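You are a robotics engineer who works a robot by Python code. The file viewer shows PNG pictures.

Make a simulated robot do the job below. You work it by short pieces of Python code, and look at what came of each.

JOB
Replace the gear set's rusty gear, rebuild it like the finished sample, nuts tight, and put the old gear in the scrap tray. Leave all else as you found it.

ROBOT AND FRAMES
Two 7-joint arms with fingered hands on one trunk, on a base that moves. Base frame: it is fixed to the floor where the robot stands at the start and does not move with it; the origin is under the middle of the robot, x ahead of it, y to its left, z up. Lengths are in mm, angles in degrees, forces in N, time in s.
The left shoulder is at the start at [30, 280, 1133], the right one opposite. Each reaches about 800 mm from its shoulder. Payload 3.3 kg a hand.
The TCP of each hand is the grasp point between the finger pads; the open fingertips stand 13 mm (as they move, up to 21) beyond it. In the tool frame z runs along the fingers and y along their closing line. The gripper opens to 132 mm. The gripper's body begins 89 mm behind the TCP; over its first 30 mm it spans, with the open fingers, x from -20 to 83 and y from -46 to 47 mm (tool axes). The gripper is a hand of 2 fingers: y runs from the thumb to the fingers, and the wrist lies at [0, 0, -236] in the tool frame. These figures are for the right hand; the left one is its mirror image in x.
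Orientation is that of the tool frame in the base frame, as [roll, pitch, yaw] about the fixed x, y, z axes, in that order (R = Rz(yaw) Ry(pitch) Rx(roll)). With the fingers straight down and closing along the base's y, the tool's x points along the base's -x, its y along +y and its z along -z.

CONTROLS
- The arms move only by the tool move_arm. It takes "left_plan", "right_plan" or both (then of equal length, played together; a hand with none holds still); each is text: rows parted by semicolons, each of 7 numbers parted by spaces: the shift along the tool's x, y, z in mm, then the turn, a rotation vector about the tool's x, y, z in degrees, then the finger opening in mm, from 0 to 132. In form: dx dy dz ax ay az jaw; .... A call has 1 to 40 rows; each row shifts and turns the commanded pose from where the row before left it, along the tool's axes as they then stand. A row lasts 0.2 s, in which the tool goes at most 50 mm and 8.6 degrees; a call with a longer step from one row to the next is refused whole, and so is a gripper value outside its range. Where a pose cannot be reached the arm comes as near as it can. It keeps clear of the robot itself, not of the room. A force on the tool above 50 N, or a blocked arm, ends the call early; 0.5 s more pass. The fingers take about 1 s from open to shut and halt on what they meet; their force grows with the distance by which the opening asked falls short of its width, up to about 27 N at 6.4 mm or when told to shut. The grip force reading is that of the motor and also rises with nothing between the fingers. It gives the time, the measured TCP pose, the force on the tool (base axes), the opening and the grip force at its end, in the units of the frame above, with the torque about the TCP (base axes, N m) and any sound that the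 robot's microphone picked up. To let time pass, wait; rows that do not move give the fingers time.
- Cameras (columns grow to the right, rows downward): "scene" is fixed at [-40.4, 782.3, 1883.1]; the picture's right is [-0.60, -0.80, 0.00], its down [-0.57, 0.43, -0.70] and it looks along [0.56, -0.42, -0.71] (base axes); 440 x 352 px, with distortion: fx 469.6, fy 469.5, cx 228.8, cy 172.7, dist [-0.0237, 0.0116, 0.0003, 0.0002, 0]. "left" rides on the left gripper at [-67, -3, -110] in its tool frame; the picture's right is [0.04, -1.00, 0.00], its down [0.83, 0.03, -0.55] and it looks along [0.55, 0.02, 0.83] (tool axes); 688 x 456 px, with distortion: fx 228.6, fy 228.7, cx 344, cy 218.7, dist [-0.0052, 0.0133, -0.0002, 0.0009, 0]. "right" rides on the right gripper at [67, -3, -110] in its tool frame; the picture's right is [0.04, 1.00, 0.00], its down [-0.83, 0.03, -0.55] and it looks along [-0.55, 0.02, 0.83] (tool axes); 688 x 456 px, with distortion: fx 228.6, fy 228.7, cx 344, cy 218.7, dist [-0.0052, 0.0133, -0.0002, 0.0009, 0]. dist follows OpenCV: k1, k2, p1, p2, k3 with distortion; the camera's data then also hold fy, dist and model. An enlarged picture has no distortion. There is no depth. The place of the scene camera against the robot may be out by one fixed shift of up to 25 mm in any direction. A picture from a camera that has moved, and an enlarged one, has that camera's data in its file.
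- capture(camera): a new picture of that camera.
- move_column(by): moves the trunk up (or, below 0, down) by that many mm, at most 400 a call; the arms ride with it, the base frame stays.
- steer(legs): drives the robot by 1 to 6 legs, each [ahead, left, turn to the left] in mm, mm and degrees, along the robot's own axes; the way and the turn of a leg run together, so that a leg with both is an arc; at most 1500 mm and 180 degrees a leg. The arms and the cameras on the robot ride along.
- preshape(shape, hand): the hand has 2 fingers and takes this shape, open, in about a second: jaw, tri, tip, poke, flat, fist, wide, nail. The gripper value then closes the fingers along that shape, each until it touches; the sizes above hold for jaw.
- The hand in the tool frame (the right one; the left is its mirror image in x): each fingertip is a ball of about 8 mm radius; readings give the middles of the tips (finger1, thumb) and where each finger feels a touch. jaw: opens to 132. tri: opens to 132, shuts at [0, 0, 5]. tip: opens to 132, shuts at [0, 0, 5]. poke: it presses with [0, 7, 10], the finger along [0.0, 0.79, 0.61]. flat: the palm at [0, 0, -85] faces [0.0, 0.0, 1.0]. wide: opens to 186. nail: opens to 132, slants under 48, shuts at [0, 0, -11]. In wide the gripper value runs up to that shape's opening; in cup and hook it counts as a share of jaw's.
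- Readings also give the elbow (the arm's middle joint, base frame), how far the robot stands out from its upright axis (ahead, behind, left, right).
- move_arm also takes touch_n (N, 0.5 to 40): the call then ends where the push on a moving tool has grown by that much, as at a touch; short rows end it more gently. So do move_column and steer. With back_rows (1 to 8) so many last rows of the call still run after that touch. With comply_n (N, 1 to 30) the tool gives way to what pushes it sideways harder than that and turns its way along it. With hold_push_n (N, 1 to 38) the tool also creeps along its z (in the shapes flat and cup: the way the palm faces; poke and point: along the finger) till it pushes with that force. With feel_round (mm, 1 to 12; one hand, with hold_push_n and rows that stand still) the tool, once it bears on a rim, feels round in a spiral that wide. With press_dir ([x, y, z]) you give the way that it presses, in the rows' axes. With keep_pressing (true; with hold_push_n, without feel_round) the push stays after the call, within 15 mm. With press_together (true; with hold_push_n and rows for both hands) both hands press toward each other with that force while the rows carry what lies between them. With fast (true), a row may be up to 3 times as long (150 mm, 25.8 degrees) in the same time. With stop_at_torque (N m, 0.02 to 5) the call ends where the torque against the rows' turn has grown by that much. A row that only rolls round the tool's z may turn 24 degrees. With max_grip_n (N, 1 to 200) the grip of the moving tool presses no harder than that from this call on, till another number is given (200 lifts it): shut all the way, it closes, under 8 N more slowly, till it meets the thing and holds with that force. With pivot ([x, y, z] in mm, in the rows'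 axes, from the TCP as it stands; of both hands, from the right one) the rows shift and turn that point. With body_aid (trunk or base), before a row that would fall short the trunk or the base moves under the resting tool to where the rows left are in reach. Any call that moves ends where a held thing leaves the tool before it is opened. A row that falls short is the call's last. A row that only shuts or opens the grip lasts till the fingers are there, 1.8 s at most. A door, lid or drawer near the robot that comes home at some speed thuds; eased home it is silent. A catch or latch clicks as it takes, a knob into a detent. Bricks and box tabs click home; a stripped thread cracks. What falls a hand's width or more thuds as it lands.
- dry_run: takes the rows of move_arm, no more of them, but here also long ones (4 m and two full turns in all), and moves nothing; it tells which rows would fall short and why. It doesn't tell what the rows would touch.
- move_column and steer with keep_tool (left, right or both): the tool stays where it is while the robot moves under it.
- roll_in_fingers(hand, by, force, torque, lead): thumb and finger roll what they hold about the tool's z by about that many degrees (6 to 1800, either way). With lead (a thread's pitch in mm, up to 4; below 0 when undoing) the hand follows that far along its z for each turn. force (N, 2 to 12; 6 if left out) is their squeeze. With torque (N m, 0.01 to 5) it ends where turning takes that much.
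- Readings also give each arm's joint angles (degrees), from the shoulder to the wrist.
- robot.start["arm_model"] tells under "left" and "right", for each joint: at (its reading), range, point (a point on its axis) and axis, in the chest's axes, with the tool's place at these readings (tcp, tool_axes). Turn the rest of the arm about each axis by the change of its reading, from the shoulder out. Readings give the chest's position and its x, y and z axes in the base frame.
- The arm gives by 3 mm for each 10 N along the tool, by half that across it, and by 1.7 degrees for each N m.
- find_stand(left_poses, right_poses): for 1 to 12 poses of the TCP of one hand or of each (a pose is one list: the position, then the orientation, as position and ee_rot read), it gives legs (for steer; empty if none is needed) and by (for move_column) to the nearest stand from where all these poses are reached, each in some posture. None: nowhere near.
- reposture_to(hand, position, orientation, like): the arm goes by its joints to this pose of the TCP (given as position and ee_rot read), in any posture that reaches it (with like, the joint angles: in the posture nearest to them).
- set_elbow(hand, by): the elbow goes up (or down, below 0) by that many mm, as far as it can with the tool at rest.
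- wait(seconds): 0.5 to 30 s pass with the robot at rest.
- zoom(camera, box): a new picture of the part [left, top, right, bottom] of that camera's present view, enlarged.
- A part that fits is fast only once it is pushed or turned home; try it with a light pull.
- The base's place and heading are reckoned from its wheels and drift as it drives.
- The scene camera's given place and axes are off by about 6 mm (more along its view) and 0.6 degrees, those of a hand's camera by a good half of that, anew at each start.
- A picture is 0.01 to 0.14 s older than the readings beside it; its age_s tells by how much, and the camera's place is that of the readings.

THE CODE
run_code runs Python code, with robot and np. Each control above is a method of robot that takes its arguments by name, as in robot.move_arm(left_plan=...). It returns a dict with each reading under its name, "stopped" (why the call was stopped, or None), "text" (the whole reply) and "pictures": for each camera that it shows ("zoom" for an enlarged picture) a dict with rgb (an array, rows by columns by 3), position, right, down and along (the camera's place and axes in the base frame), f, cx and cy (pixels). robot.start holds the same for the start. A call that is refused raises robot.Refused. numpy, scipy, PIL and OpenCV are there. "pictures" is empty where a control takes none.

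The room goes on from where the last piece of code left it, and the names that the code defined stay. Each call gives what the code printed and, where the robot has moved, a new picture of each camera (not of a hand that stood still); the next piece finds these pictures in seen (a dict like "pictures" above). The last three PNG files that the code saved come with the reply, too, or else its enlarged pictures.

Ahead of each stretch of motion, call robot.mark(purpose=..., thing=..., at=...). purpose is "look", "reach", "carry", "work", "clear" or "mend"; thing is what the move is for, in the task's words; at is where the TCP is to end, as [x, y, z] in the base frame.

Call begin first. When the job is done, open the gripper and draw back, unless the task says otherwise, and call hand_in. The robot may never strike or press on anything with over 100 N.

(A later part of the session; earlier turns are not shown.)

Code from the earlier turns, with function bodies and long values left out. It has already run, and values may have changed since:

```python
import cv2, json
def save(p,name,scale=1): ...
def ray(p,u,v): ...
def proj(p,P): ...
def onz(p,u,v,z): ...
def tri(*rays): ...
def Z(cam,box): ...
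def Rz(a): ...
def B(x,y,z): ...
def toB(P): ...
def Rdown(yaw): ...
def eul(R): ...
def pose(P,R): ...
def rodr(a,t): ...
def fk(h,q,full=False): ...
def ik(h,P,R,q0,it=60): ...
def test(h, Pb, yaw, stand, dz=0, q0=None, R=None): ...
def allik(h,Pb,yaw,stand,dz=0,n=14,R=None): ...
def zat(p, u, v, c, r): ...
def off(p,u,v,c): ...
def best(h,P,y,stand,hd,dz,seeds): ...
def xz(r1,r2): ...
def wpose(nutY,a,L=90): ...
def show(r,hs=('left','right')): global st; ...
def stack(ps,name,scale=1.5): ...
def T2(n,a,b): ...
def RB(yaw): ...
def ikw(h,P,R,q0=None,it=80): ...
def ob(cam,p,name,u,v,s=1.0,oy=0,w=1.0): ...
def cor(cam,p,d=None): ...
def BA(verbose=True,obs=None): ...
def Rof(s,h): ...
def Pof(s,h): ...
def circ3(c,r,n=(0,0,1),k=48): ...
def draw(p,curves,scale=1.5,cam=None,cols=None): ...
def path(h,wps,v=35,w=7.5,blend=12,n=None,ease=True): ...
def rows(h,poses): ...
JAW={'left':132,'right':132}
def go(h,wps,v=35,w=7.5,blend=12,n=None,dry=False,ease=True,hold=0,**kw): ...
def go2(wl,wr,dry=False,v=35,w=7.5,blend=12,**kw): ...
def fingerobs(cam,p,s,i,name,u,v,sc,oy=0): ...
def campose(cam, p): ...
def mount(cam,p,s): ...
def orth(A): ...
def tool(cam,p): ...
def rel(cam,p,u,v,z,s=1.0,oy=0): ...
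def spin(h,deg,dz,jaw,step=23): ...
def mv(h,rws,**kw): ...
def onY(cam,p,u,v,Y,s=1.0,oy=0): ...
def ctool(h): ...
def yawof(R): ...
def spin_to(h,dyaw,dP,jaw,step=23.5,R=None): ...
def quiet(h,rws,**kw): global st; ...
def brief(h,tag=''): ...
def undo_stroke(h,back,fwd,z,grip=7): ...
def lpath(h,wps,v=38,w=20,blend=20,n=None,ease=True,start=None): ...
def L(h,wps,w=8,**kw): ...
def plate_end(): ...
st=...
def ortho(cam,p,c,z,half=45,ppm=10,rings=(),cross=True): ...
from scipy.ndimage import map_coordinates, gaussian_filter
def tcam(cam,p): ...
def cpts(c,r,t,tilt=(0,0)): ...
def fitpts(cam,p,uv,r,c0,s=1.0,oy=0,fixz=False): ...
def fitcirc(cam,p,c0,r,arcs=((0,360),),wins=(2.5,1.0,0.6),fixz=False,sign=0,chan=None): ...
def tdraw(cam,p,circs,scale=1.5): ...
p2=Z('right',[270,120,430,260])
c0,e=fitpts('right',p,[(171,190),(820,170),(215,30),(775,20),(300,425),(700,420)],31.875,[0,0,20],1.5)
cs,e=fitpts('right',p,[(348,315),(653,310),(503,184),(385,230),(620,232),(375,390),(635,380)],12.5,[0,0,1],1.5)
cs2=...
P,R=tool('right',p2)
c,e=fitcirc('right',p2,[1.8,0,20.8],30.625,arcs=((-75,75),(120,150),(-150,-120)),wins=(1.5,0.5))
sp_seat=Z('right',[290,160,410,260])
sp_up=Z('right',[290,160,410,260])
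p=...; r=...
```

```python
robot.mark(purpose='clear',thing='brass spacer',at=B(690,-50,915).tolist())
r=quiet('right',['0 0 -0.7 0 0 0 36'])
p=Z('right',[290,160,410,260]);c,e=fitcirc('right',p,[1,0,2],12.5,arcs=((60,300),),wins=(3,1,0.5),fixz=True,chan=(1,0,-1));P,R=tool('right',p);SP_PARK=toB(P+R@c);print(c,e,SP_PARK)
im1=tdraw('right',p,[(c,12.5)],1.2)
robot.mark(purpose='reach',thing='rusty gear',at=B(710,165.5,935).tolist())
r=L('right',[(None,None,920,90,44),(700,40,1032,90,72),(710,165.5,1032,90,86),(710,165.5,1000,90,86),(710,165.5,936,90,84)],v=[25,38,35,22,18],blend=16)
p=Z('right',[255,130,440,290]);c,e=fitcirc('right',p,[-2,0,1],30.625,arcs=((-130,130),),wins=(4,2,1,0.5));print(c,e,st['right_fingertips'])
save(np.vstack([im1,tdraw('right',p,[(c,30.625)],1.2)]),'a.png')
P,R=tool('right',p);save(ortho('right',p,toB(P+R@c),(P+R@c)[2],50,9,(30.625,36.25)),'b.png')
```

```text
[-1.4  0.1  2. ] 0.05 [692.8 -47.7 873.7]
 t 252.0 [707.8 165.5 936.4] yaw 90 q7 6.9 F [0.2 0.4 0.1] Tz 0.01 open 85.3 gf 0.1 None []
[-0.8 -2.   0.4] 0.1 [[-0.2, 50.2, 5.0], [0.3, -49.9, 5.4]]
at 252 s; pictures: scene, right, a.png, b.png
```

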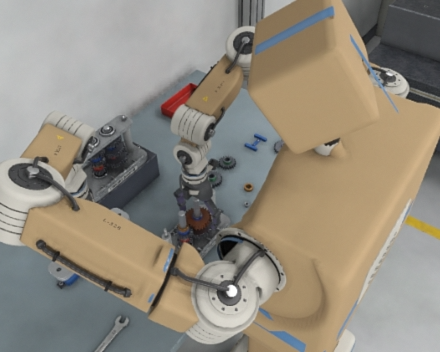

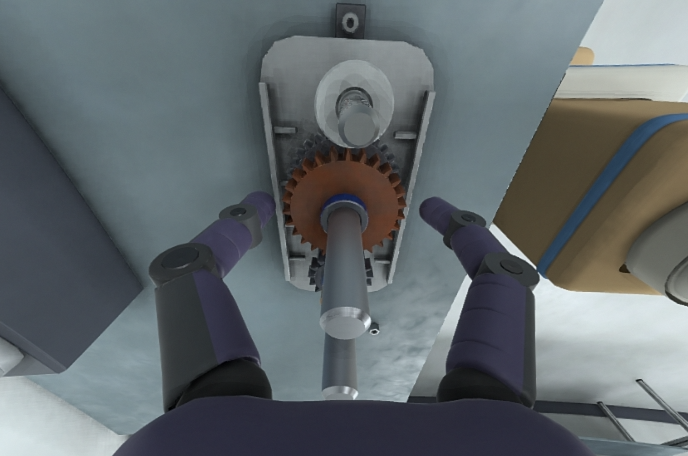

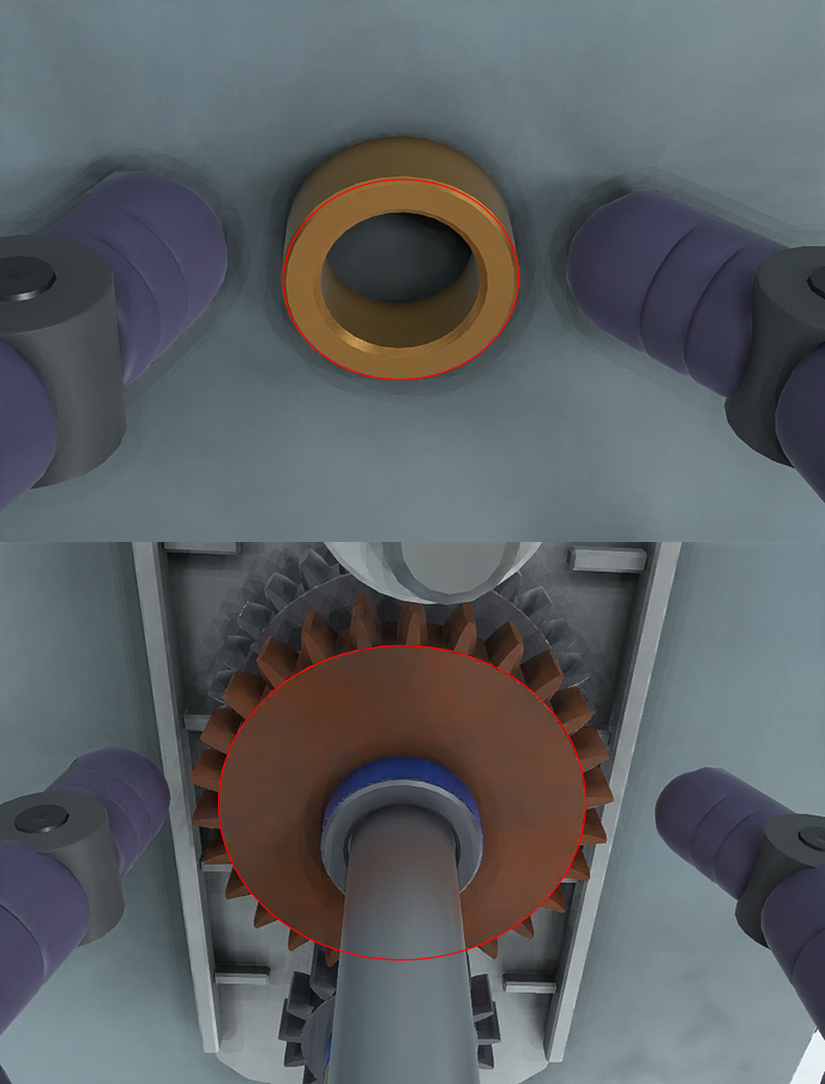

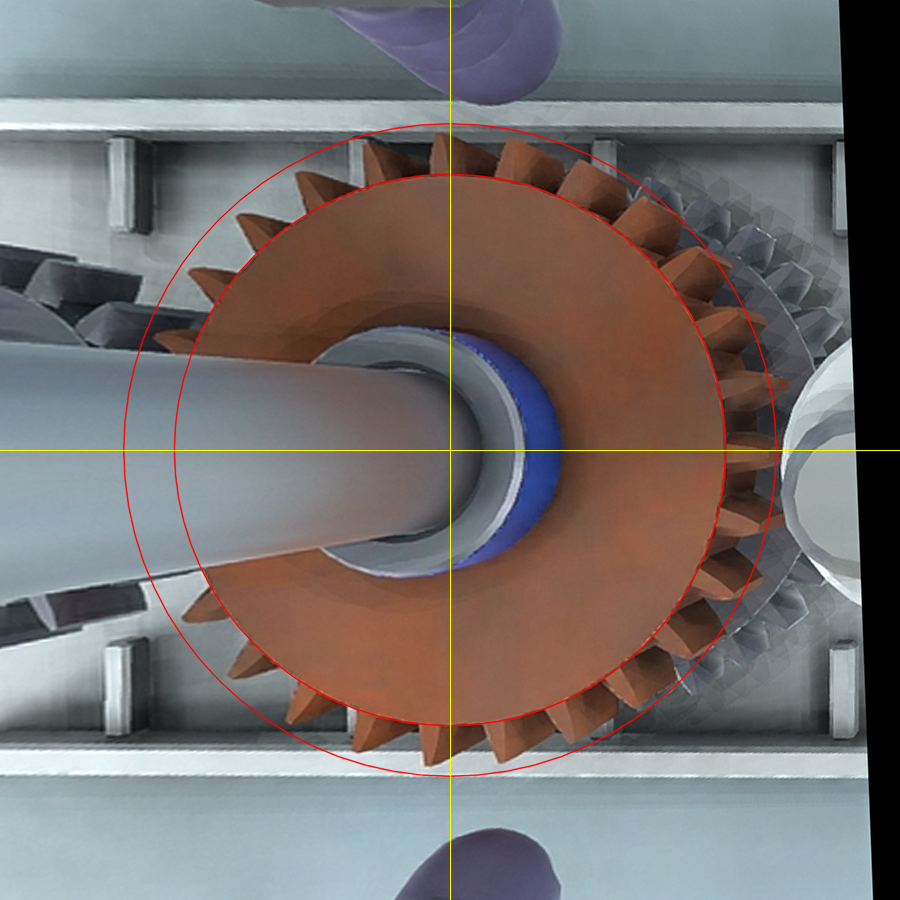

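```python
r=quiet('right',['0.4 -1.8 0.5 0 0 0 78','0 0 0 0 0 0 0'],max_grip_n=18);brief('right')
ru_seat=Z('right',[255,130,440,290]);c1,e=fitcirc('right',ru_seat,[-1,0,0],30.625,arcs=((-130,130),),wins=(2,1,0.5));print(c1,e)
ru_seatL=Z('left',[250,255,340,345])
robot.mark(purpose='carry',thing='rusty gear',at=B(680,-140,874).tolist())
r=quiet('right',['0 0 -3 0 0 0 0']+['0 0 -5 0 0 0 0']*6,touch_n=10);brief('right')
p=Z('right',[255,130,440,290]);c2,e=fitcirc('right',p,c1,30.625,arcs=((-130,130),),wins=(1.5,0.5));print(c2,e)
save(np.vstack([tdraw('right',ru_seat,[(c1,30.625)],1.2),tdraw('right',p,[(c2,30.625)],1.2)]),'a.png');stack([ru_seatL,Z('left',[250,255,340,345])],'b.png',1.4)
```

```text
t 253.5 [709.3 164.1 935.5] yaw 90 q7 6.5 F [-0.3  1.   1. ] Tz -0.03 open 64.1 gf 18.0 [[0.9, 35.3, 5.2], [0.6, -35.4, 5.2]] []
[-1.7 -0.9 -0.2] 0.1
 t 255.4 [710.1 163.7 965.8] yaw 90 q7 7.9 F [-0.3  0.8 -3.2] Tz -0.02 open 62.6 gf 18.3 [[0.5, 34.7, 5.3], [0.1, -36.3, 3.9]] []
[-1.7 -0.5  0.5] 0.09
at 255 s; pictures: scene, right, a.png, b.png
```

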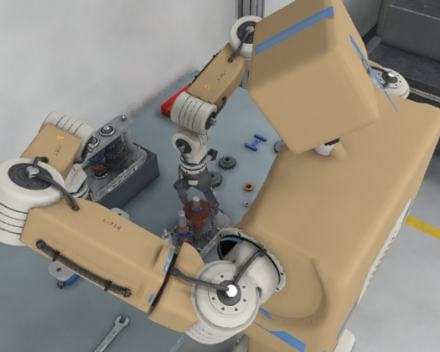

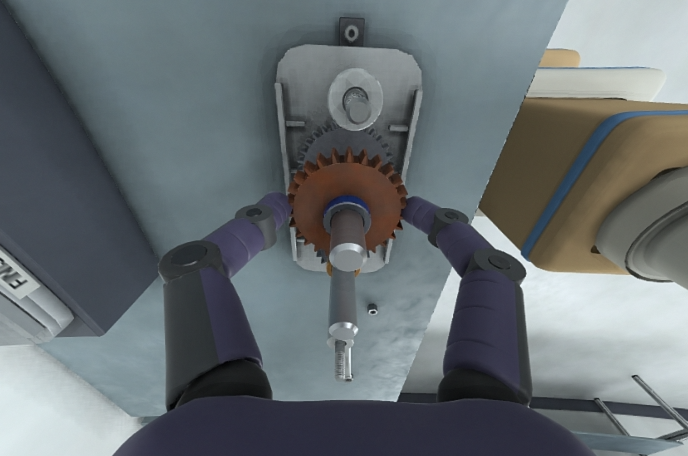

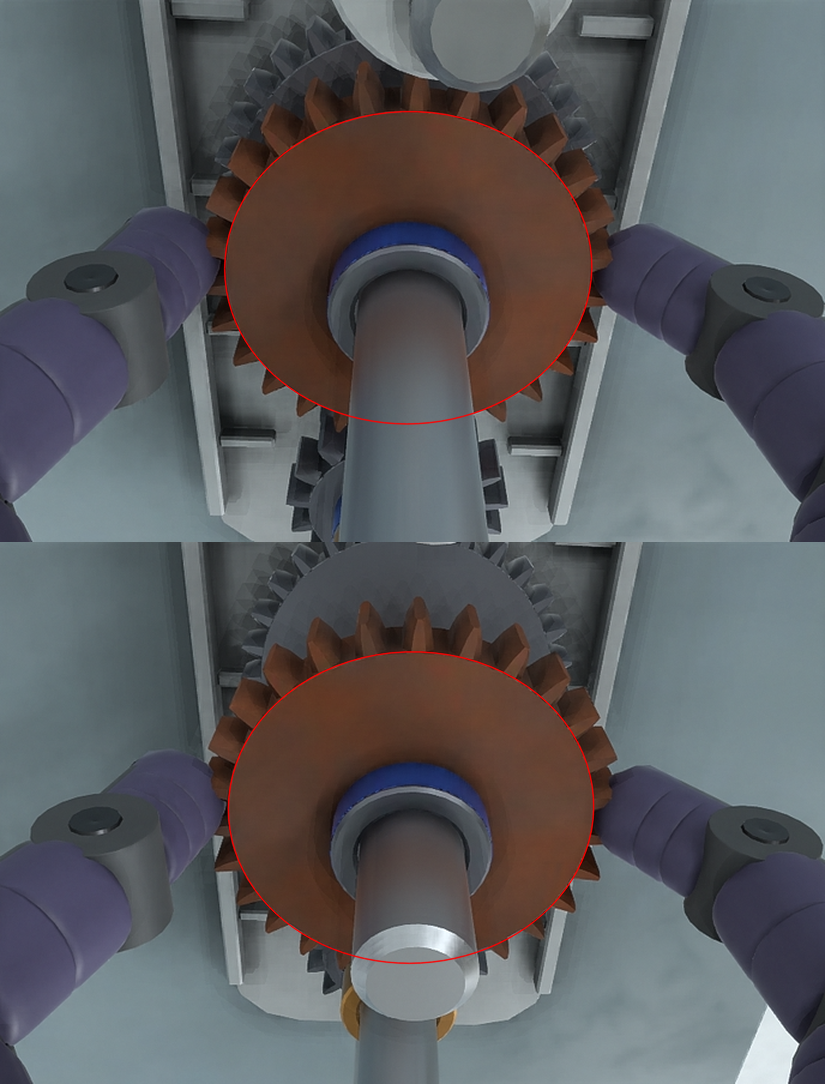

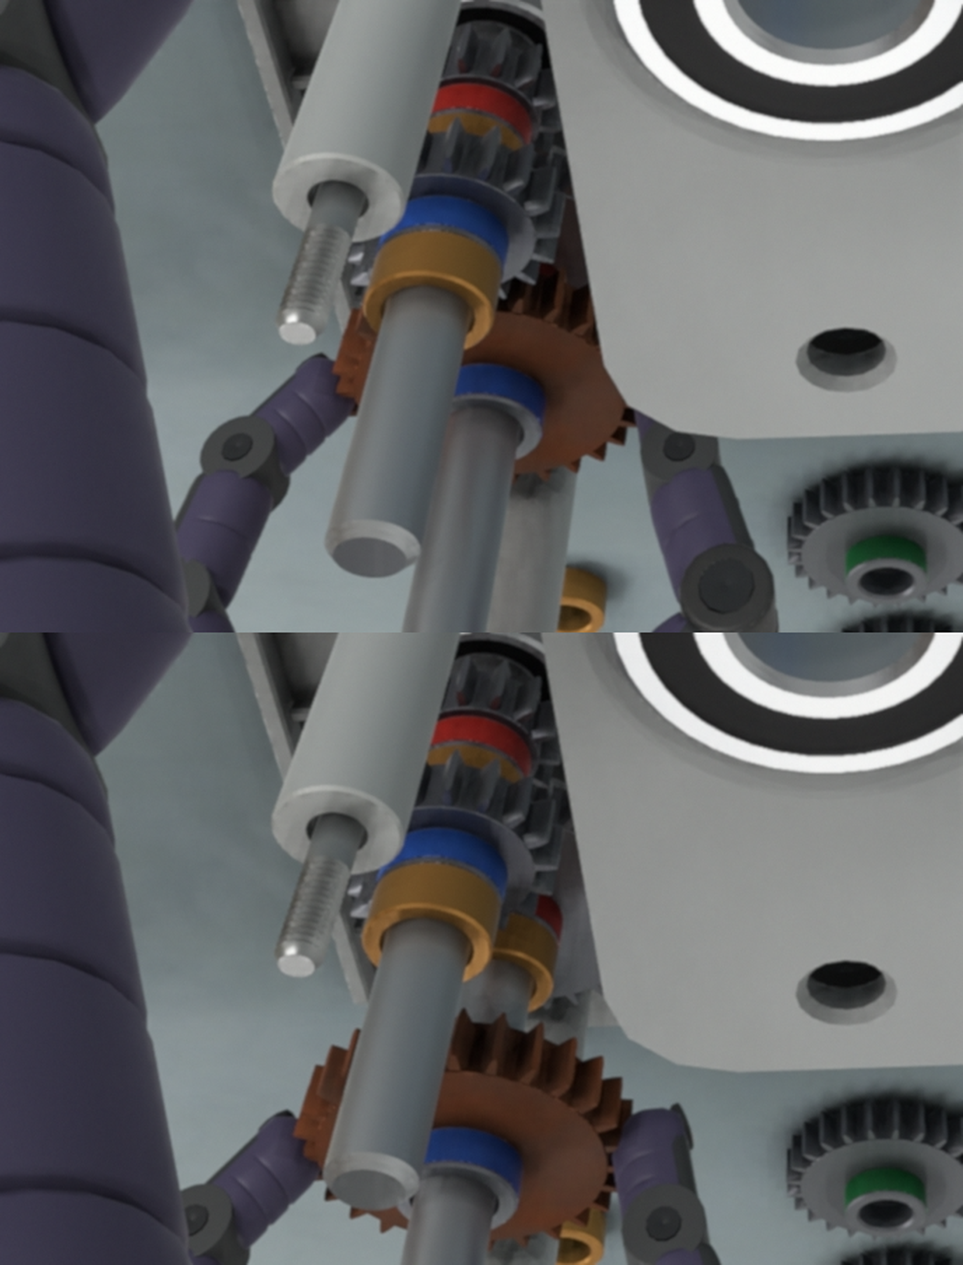

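```python
r=quiet('right',['0 0 -5 0 0 0 0']*11,touch_n=8);brief('right')
ru_up=Z('right',[255,130,440,290]);ru_upL=Z('left',[250,290,340,390]);c2,e=fitcirc('right',ru_up,c2,30.625,wins=(1.5,0.5));print(c2,e)
save(tdraw('right',ru_up,[(c2,30.625)],1.3),'a.png')
if not r['stopped']:
    r=L('right',[(710,158,1036,90,0),(700,30,1034,90,0),(685,-140,950,90,0),(685,-140,884,90,0)],v=[16,38,38,25],blend=25)
    r=L('right',[(685,-140,866,90,0)],v=4,ease=False,touch_n=4.5)
    p=Z('right',[255,130,440,290]);save(p,'b.png');print(plate_end()[0])
```

```text
t 258.1 [ 710.2  163.2 1023.3] yaw 90 q7 8.8 F [0.5 0.  2.1] Tz 0.02 open 43.7 gf 18.2 [[1.7, 24.2, 11.8], [-0.2, -23.4, 5.2]] []
[-0.2 -0.6  0.4] 0.29
STOP stopped in row 3 (right hand): the held thing left the tool; the commanded pose is now the measured one
 t 259.1 [ 709.1  154.7 1031.4] yaw 90 q7 8.9 F [-0.3 -0.6 -0.1] Tz -0.02 open 9.8 gf 0.1 None []
Traceback (most recent call last):
  File "code79", line 7, in <module>
    r=L('right',[(685,-140,866,90,0)],v=4,ease=False,touch_n=4.5)
  File "code47", line 4, in L
    def L(h,wps,w=8,**kw): return _L(h,wps,w=w,**kw)
                                  ~~^^^^^^^^^^^^^^^^
  File "code46", line 31, in L
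    r=quiet(h,rws,**kw)
  File "code44", line 16, in quiet
    r=robot.move_arm(**{h+'_plan':'; '.join(rws)},**kw);JAW[h]=float(rws[-1].split()[-1]);st=r
Refused: the rows must be a list of 1 to 40 entries
at 260 s; pictures: scene, right, a.png
```

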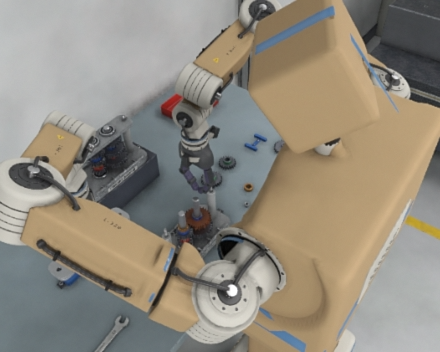

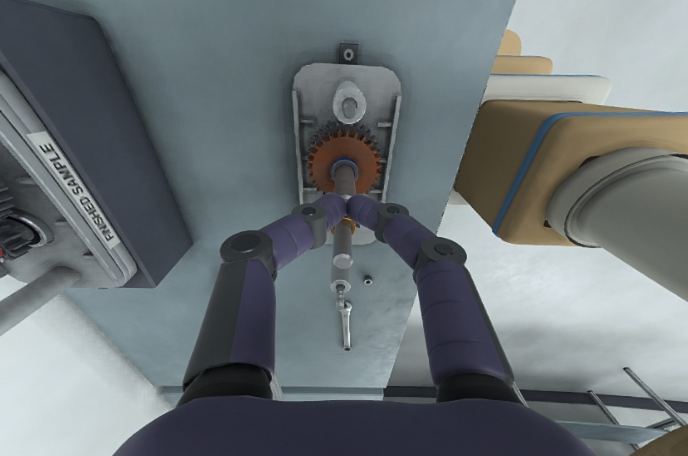

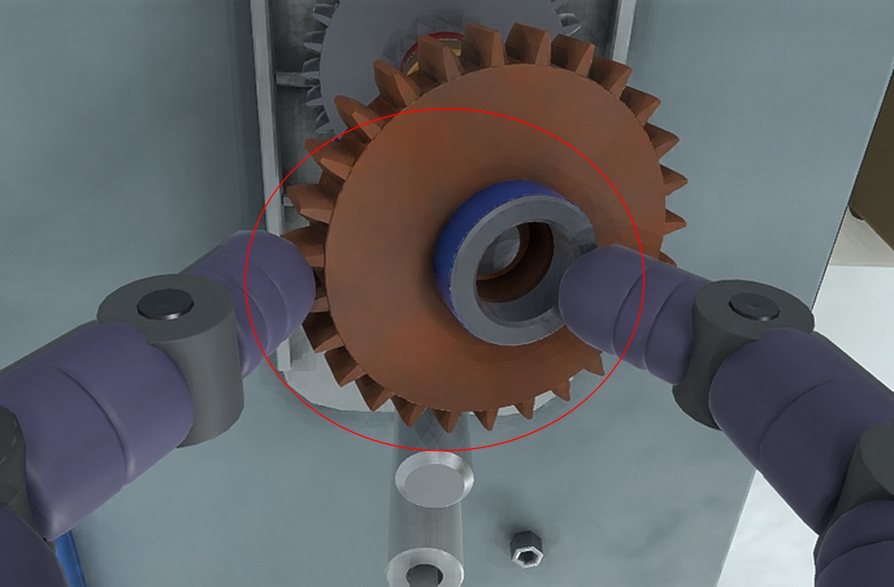

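```python
JAW['right']=0
print(st['text'][-600:])
p=Z('right',[290,110,400,210]);save(p,'a.png',1.5);stack([ru_upL,Z('left',[250,255,340,345])],'b.png',1.4)
c,e=fitcirc('right',p,[-12,0,97],30.625,arcs=((-110,110),),wins=(5,2,1,0.5));P,R=tool('right',p);print(c,e,toB(P+R@c))
save(ortho('right',p,toB(P+R@c),(P+R@c)[2],50,9,(30.625,36.25)),'c.png')
```

```text
t_shape: tip
right_fingertips: [[0.5, 9.9, 4.8], [-0.9, -14.1, 4.2]]
right_joint angles: [109.4, 0.7, -106.1, 99.5, -71.4, 16.0, 8.9]
right_elbow: [648.7, 163.8, 1395.2]
right joints allow a turn about the tool's z of: [160.0, -190.0]
trunk travel left (down, up): [-586.0, 175.0]
robot x, y, heading: [288.1, 315.8, 17.9]
stands out: [499.0, 310.0, 425.0, 336.0]
chest position: [292.1, 320.7, 1302.8]
chest axes: [[0.9514, 0.3077, -0.0108], [-0.3077, 0.9515, -0.0019], [0.0097, 0.0051, 0.9999]]
stopped in row 3 (right hand): the held thing left the tool; the commanded pose is now the measured one
[-12.1  -0.6  96. ] 0.08 [709.3 166.6 934.9]
at 260 s; pictures: a.png, b.png, c.png
```

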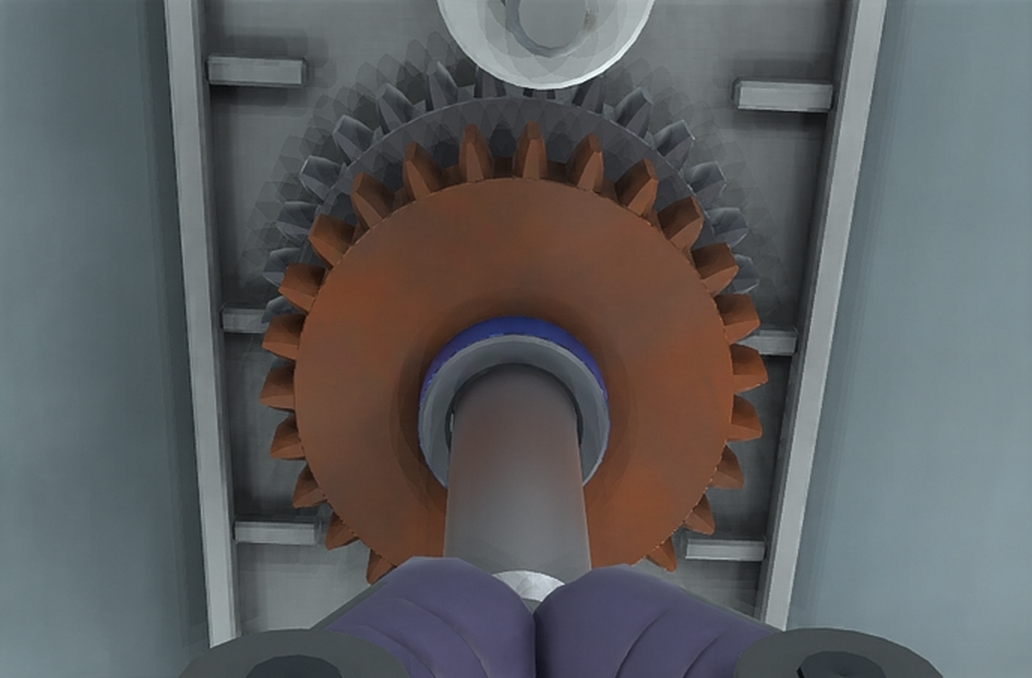

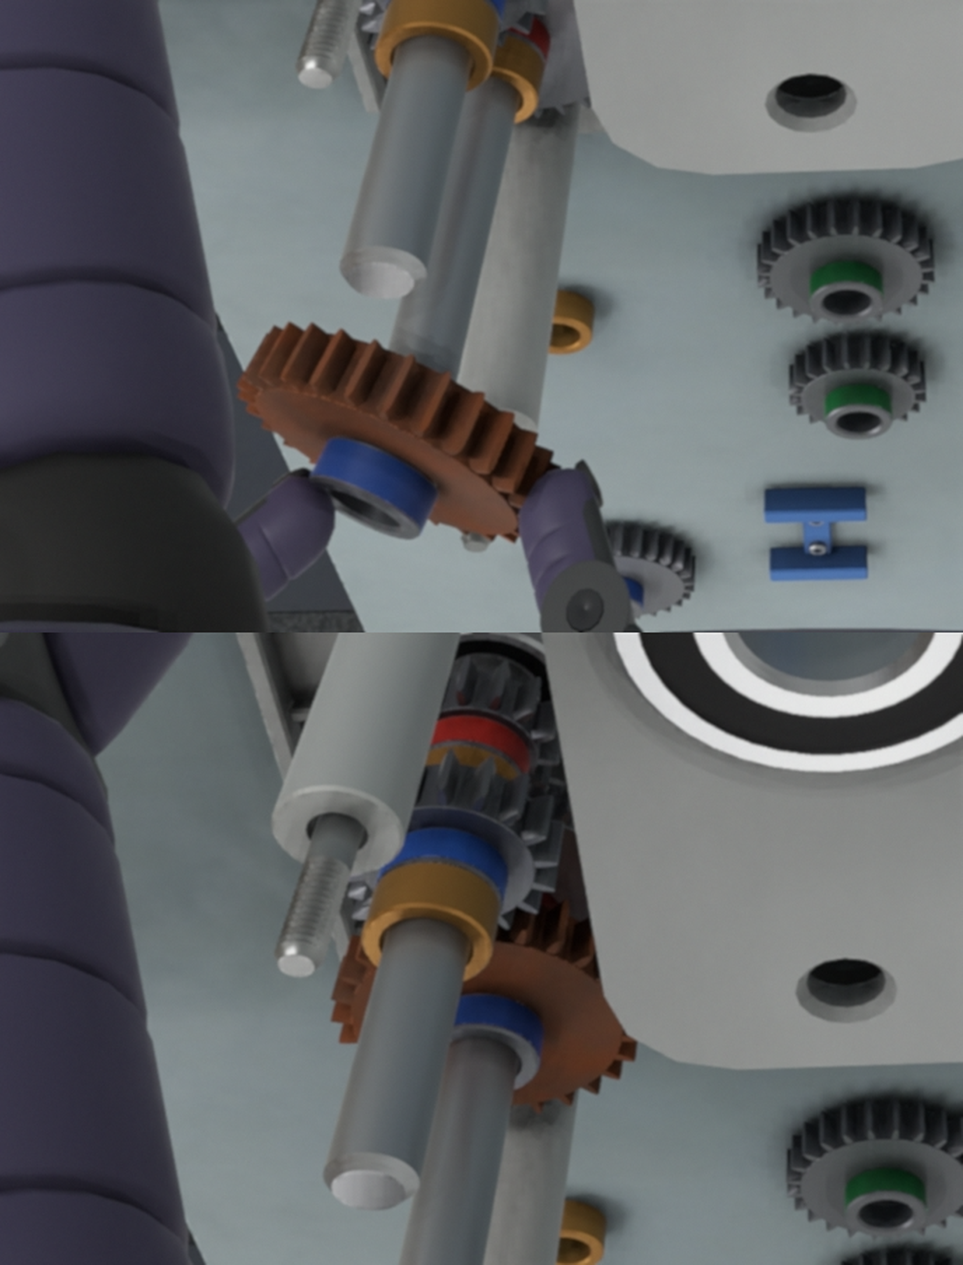

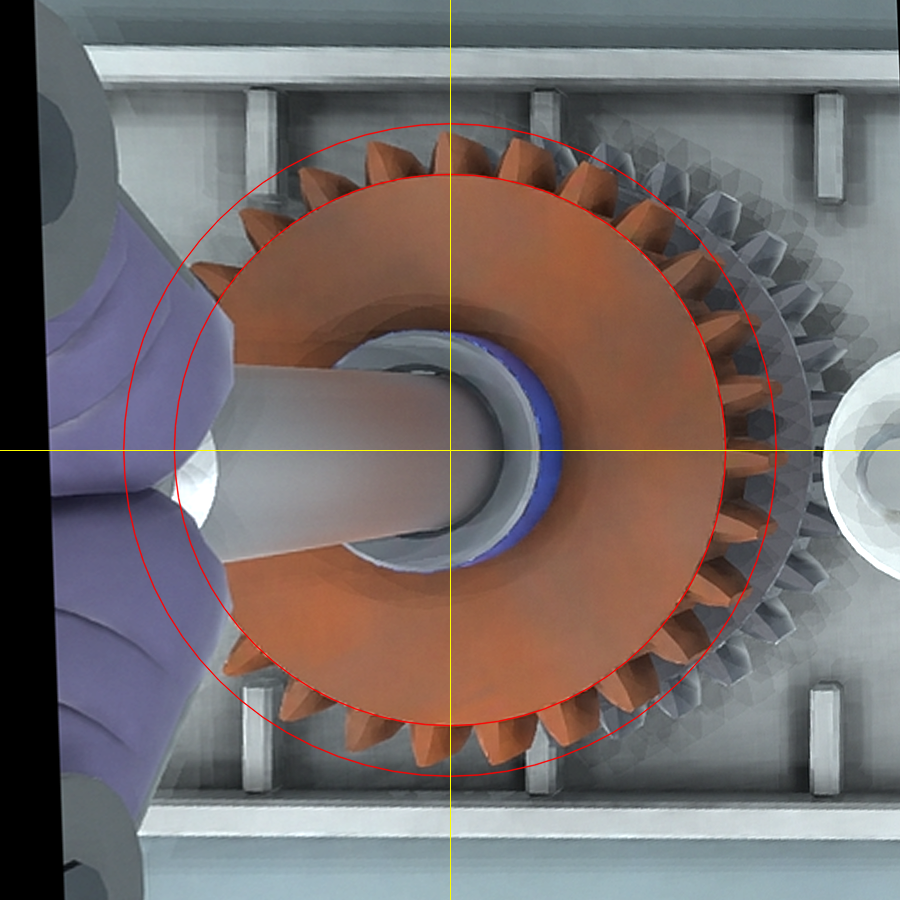

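```python
robot.mark(purpose='mend',thing='rusty gear',at=B(709.5,165.3,932.5).tolist())
r=L('right',[(709.5,165.3,1022,88,86),(709.5,165.3,932.5,87,84)],v=[10,20],blend=6)
p=Z('right',[255,130,440,290]);c,e=fitcirc('right',p,[-1.5,0,-2],30.625,arcs=((-130,130),),wins=(4,2,1,0.5));print(c,e,st['right_fingertips'])
save(tdraw('right',p,[(c,30.625)],1.4),'a.png')
def teeth(cam,p,c,rroot,N,arcs=(-180,180),dr=(1.5,3.0),show=False):
    """phase of the teeth in the tool frame (deg, about tool z from tool x), from the top faces"""
    q=tcam(cam,p);g=gaussian_filter(p['rgb'].astype(float),(1,1,0));t=np.radians(np.arange(*arcs,0.25))
    prof=np.mean([[map_coordinates(g[...,k],proj(q,cpts(c,rroot+d,t))[:,::-1].T,order=1,mode='nearest') for k in range(3)] for d in np.linspace(*dr,4)],0)
    return t,prof
def tortho(cam,p,c,half=45,ppm=10,rings=(),spokes=None,gain=1.5):
    """top view in the tool frame: up = tool +x (right hand), right = tool +y"""
    q=tcam(cam,p);n=int(2*half*ppm);g=(np.arange(n)+.5)/ppm-half
    Y,X=np.meshgrid(c[1]+g,c[0]-g);W=np.stack([X.ravel(),Y.ravel(),np.full(n*n,float(c[2]))],1)
    D=W-q['position'];zc=D@q['along'];uv=np.stack([q['f']*(D@q['right'])/zc+q['cx'],q['f']*(D@q['down'])/zc+q['cy']],1)
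    im=cv2.remap(p['rgb'],uv[:,0].reshape(n,n).astype(np.float32),uv[:,1].reshape(n,n).astype(np.float32),cv2.INTER_CUBIC)
    im=np.ascontiguousarray(np.clip(im.astype(float)*gain,0,255).astype(np.uint8));m=int(round((n/2-.5)*16))
    for r in rings: cv2.circle(im,(m,m),int(r*ppm*16),(255,0,0),1,cv2.LINE_AA,4)
    if spokes:
        N,ph,r0,r1=spokes
        for k in range(N):
            a=np.radians(ph+360*k/N);cv2.line(im,(int(m+16*ppm*r0*np.sin(a)),int(m-16*ppm*r0*np.cos(a))),(int(m+16*ppm*r1*np.sin(a)),int(m-16*ppm*r1*np.cos(a))),(255,255,0),1,cv2.LINE_AA,4)
    return im
save(tortho('right',p,c,50,9,(30.625,),(27,0,28,39)),'b.png')
```

```text
t 262.3 [710.3 166.  933. ] yaw 87 q7 8.2 F [0.5 0.3 0.3] Tz 0.02 open 82.6 gf 0.0 None []
[-1.2  0.4 -0.9] 0.09 [[0.1, 49.8, 4.7], [0.1, -50.8, 4.4]]
at 262 s; pictures: scene, right, a.png, b.png
```

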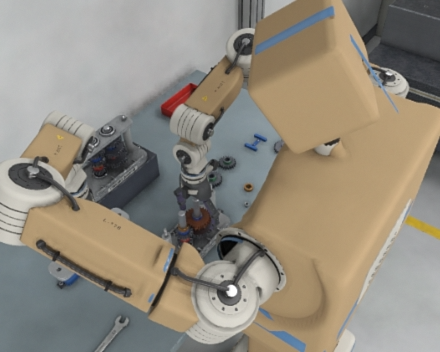

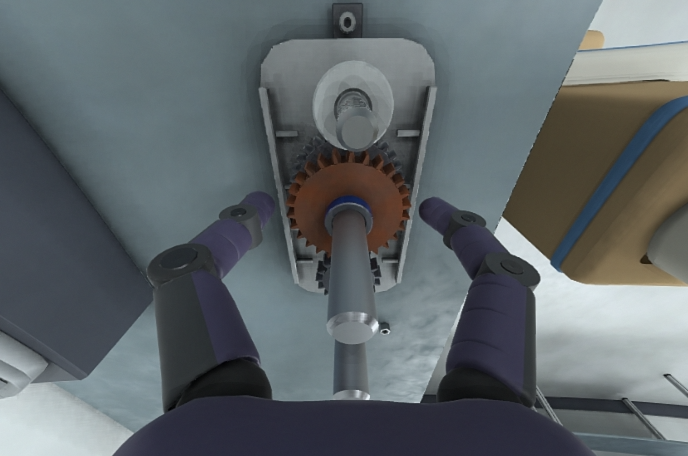

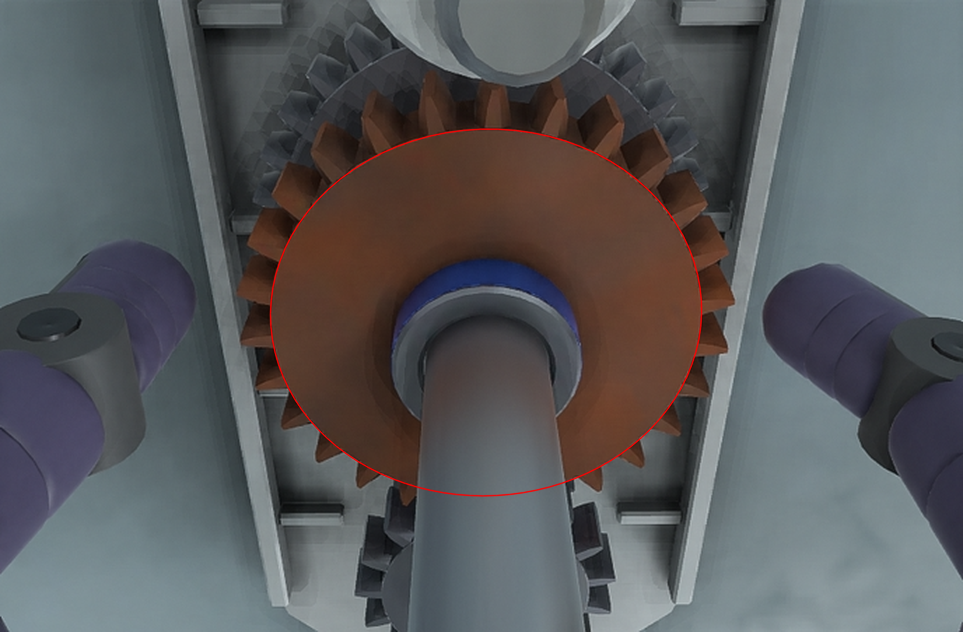

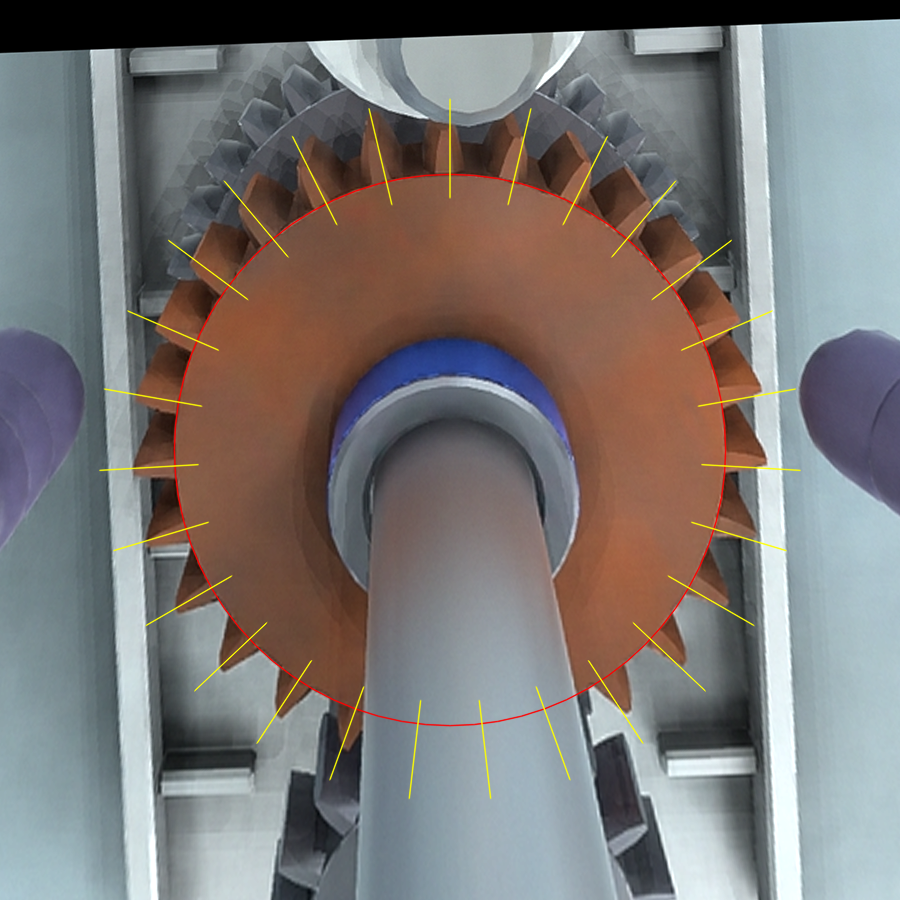

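```python
r=quiet('right',['0 0.5 2.2 0 0 0 78','0 0 0 0 0 0 0'],max_grip_n=13);brief('right');print(st['right_fingertips'])
p1=Z('right',[255,130,440,290]);c1,e=fitcirc('right',p1,[-1,0,-3],30.625,arcs=((-130,130),),wins=(2,1,0.5));print(c1,e)
robot.mark(purpose='carry',thing='rusty gear',at=B(685,-140,874).tolist())
r=quiet('right',['0 0 -3 0 0 0 0']+['0 0 -5 0 0 0 0']*13,touch_n=10);brief('right');print(st['right_fingertips'])
p=Z('right',[255,130,440,290]);c2,e=fitcirc('right',p,c1,30.625,arcs=((-130,130),),wins=(1.5,0.5));print(c2,e)
save(np.vstack([tdraw('right',p1,[(c1,30.625)],1.2),tdraw('right',p,[(c2,30.625)],1.2)]),'a.png');save(Z('left',[255,310,335,370]),'b.png',1.5)
```

```text
t 264.1 [709.7 165.3 931.4] yaw 87 q7 8.1 F [-0.1  0.  -0.7] Tz 0.01 open 63.6 gf 13.6 [[-0.7, 35.1, 5.3], [-0.3, -35.6, 4.2]] []
[[0.1, 38.7, 5.4], [-0.4, -40.7, 4.2]]
[-1.6 -0.6 -3.6] 0.12
STOP stopped in row 9 (right hand): the held thing left the tool; the commanded pose is now the measured one
 t 266.2 [709.3 167.3 967.5] yaw 87 q7 10.3 F [-0.9 -0.   3.7] Tz -0.04 open 25.2 gf 12.2 [[-1.5, 6.1, 1.0], [-0.9, -10.3, 1.8]] []
[[-0.3, 10.4, 0.6], [-0.1, -16.4, 2.9]]
[-1.9 -1.1 -4.6] 0.33
at 266 s; pictures: scene, right, a.png, b.png
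```

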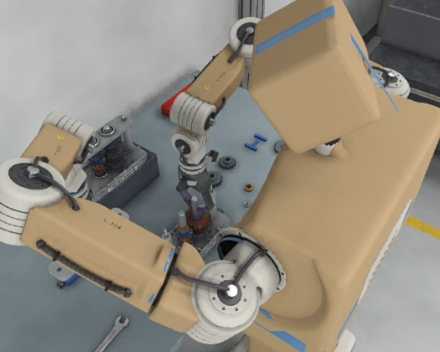

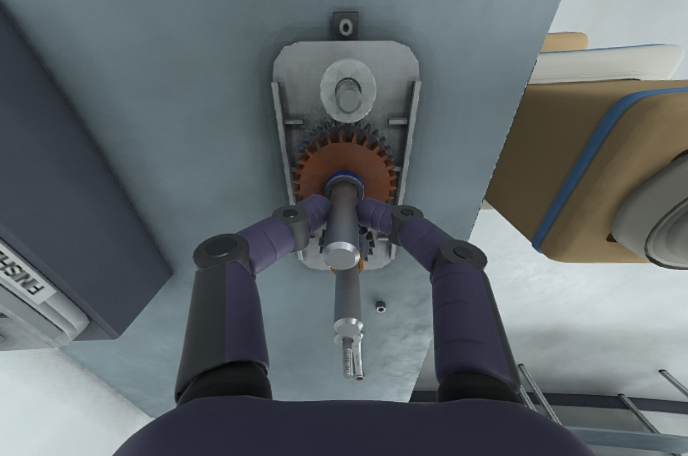

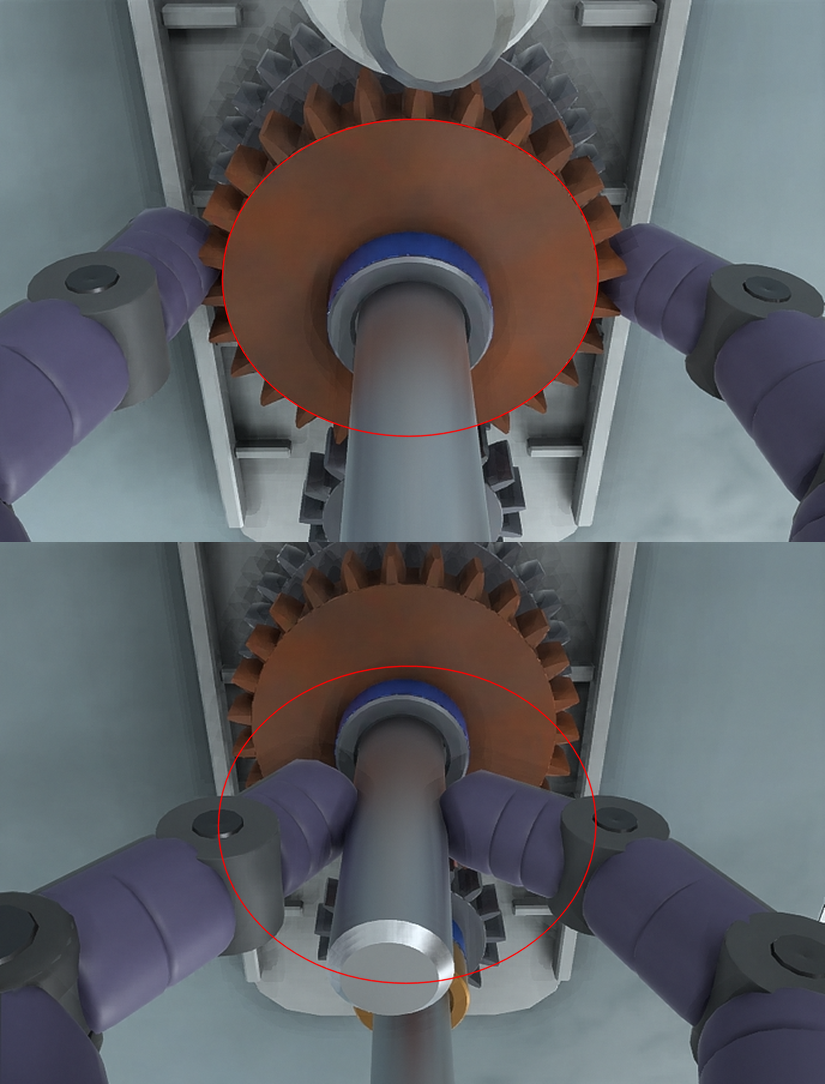

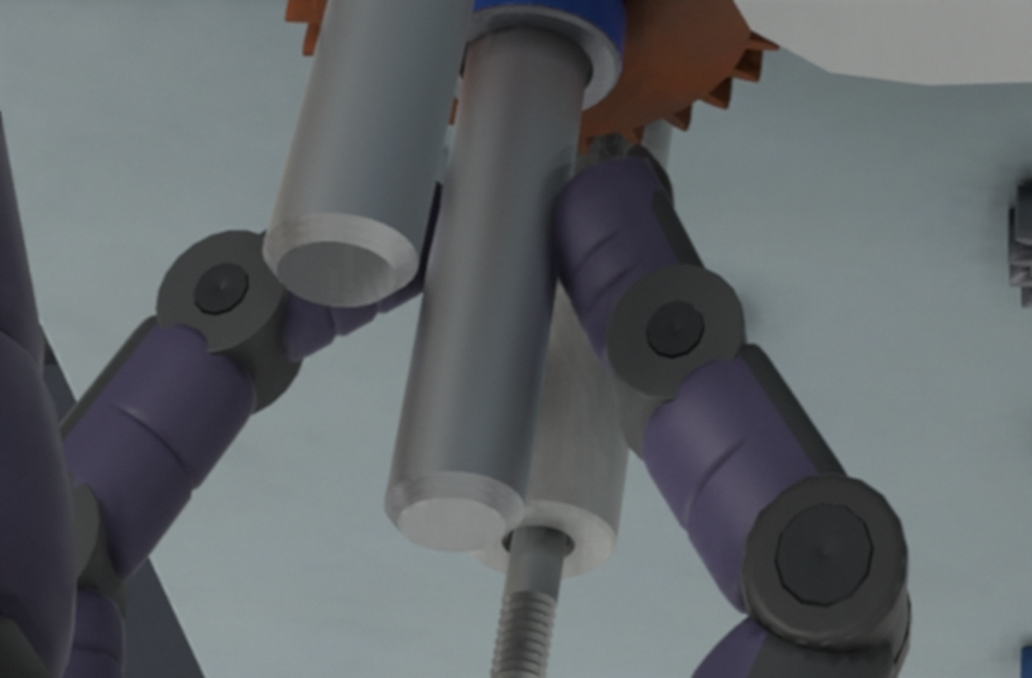

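```python
robot.mark(purpose='mend',thing='rusty gear',at=B(709.5,165.3,932.5).tolist())
r=quiet('right',['0 0 0 0 0 0 84'])
p=Z('right',[270,110,420,260]);c,e=fitcirc('right',p,[0,0,32],30.625,arcs=((-130,130),),wins=(4,2,1,0.5));P,R=tool('right',p);print(c,e,toB(P+R@c),st['right_fingertips'])
save(tortho('right',p,c,50,9,(30.625,),(27,0,28,39)),'b.png')
q=Z('left',[275,280,330,325]);save(q,'a.png',2)
```

```text
[ 0.5 -0.4 33.7] 0.1 [708.3 166.  934.7] [[-0.8, 50.5, 4.8], [0.3, -50.0, 4.0]]
at 269 s; pictures: scene, right, b.png, a.png
```

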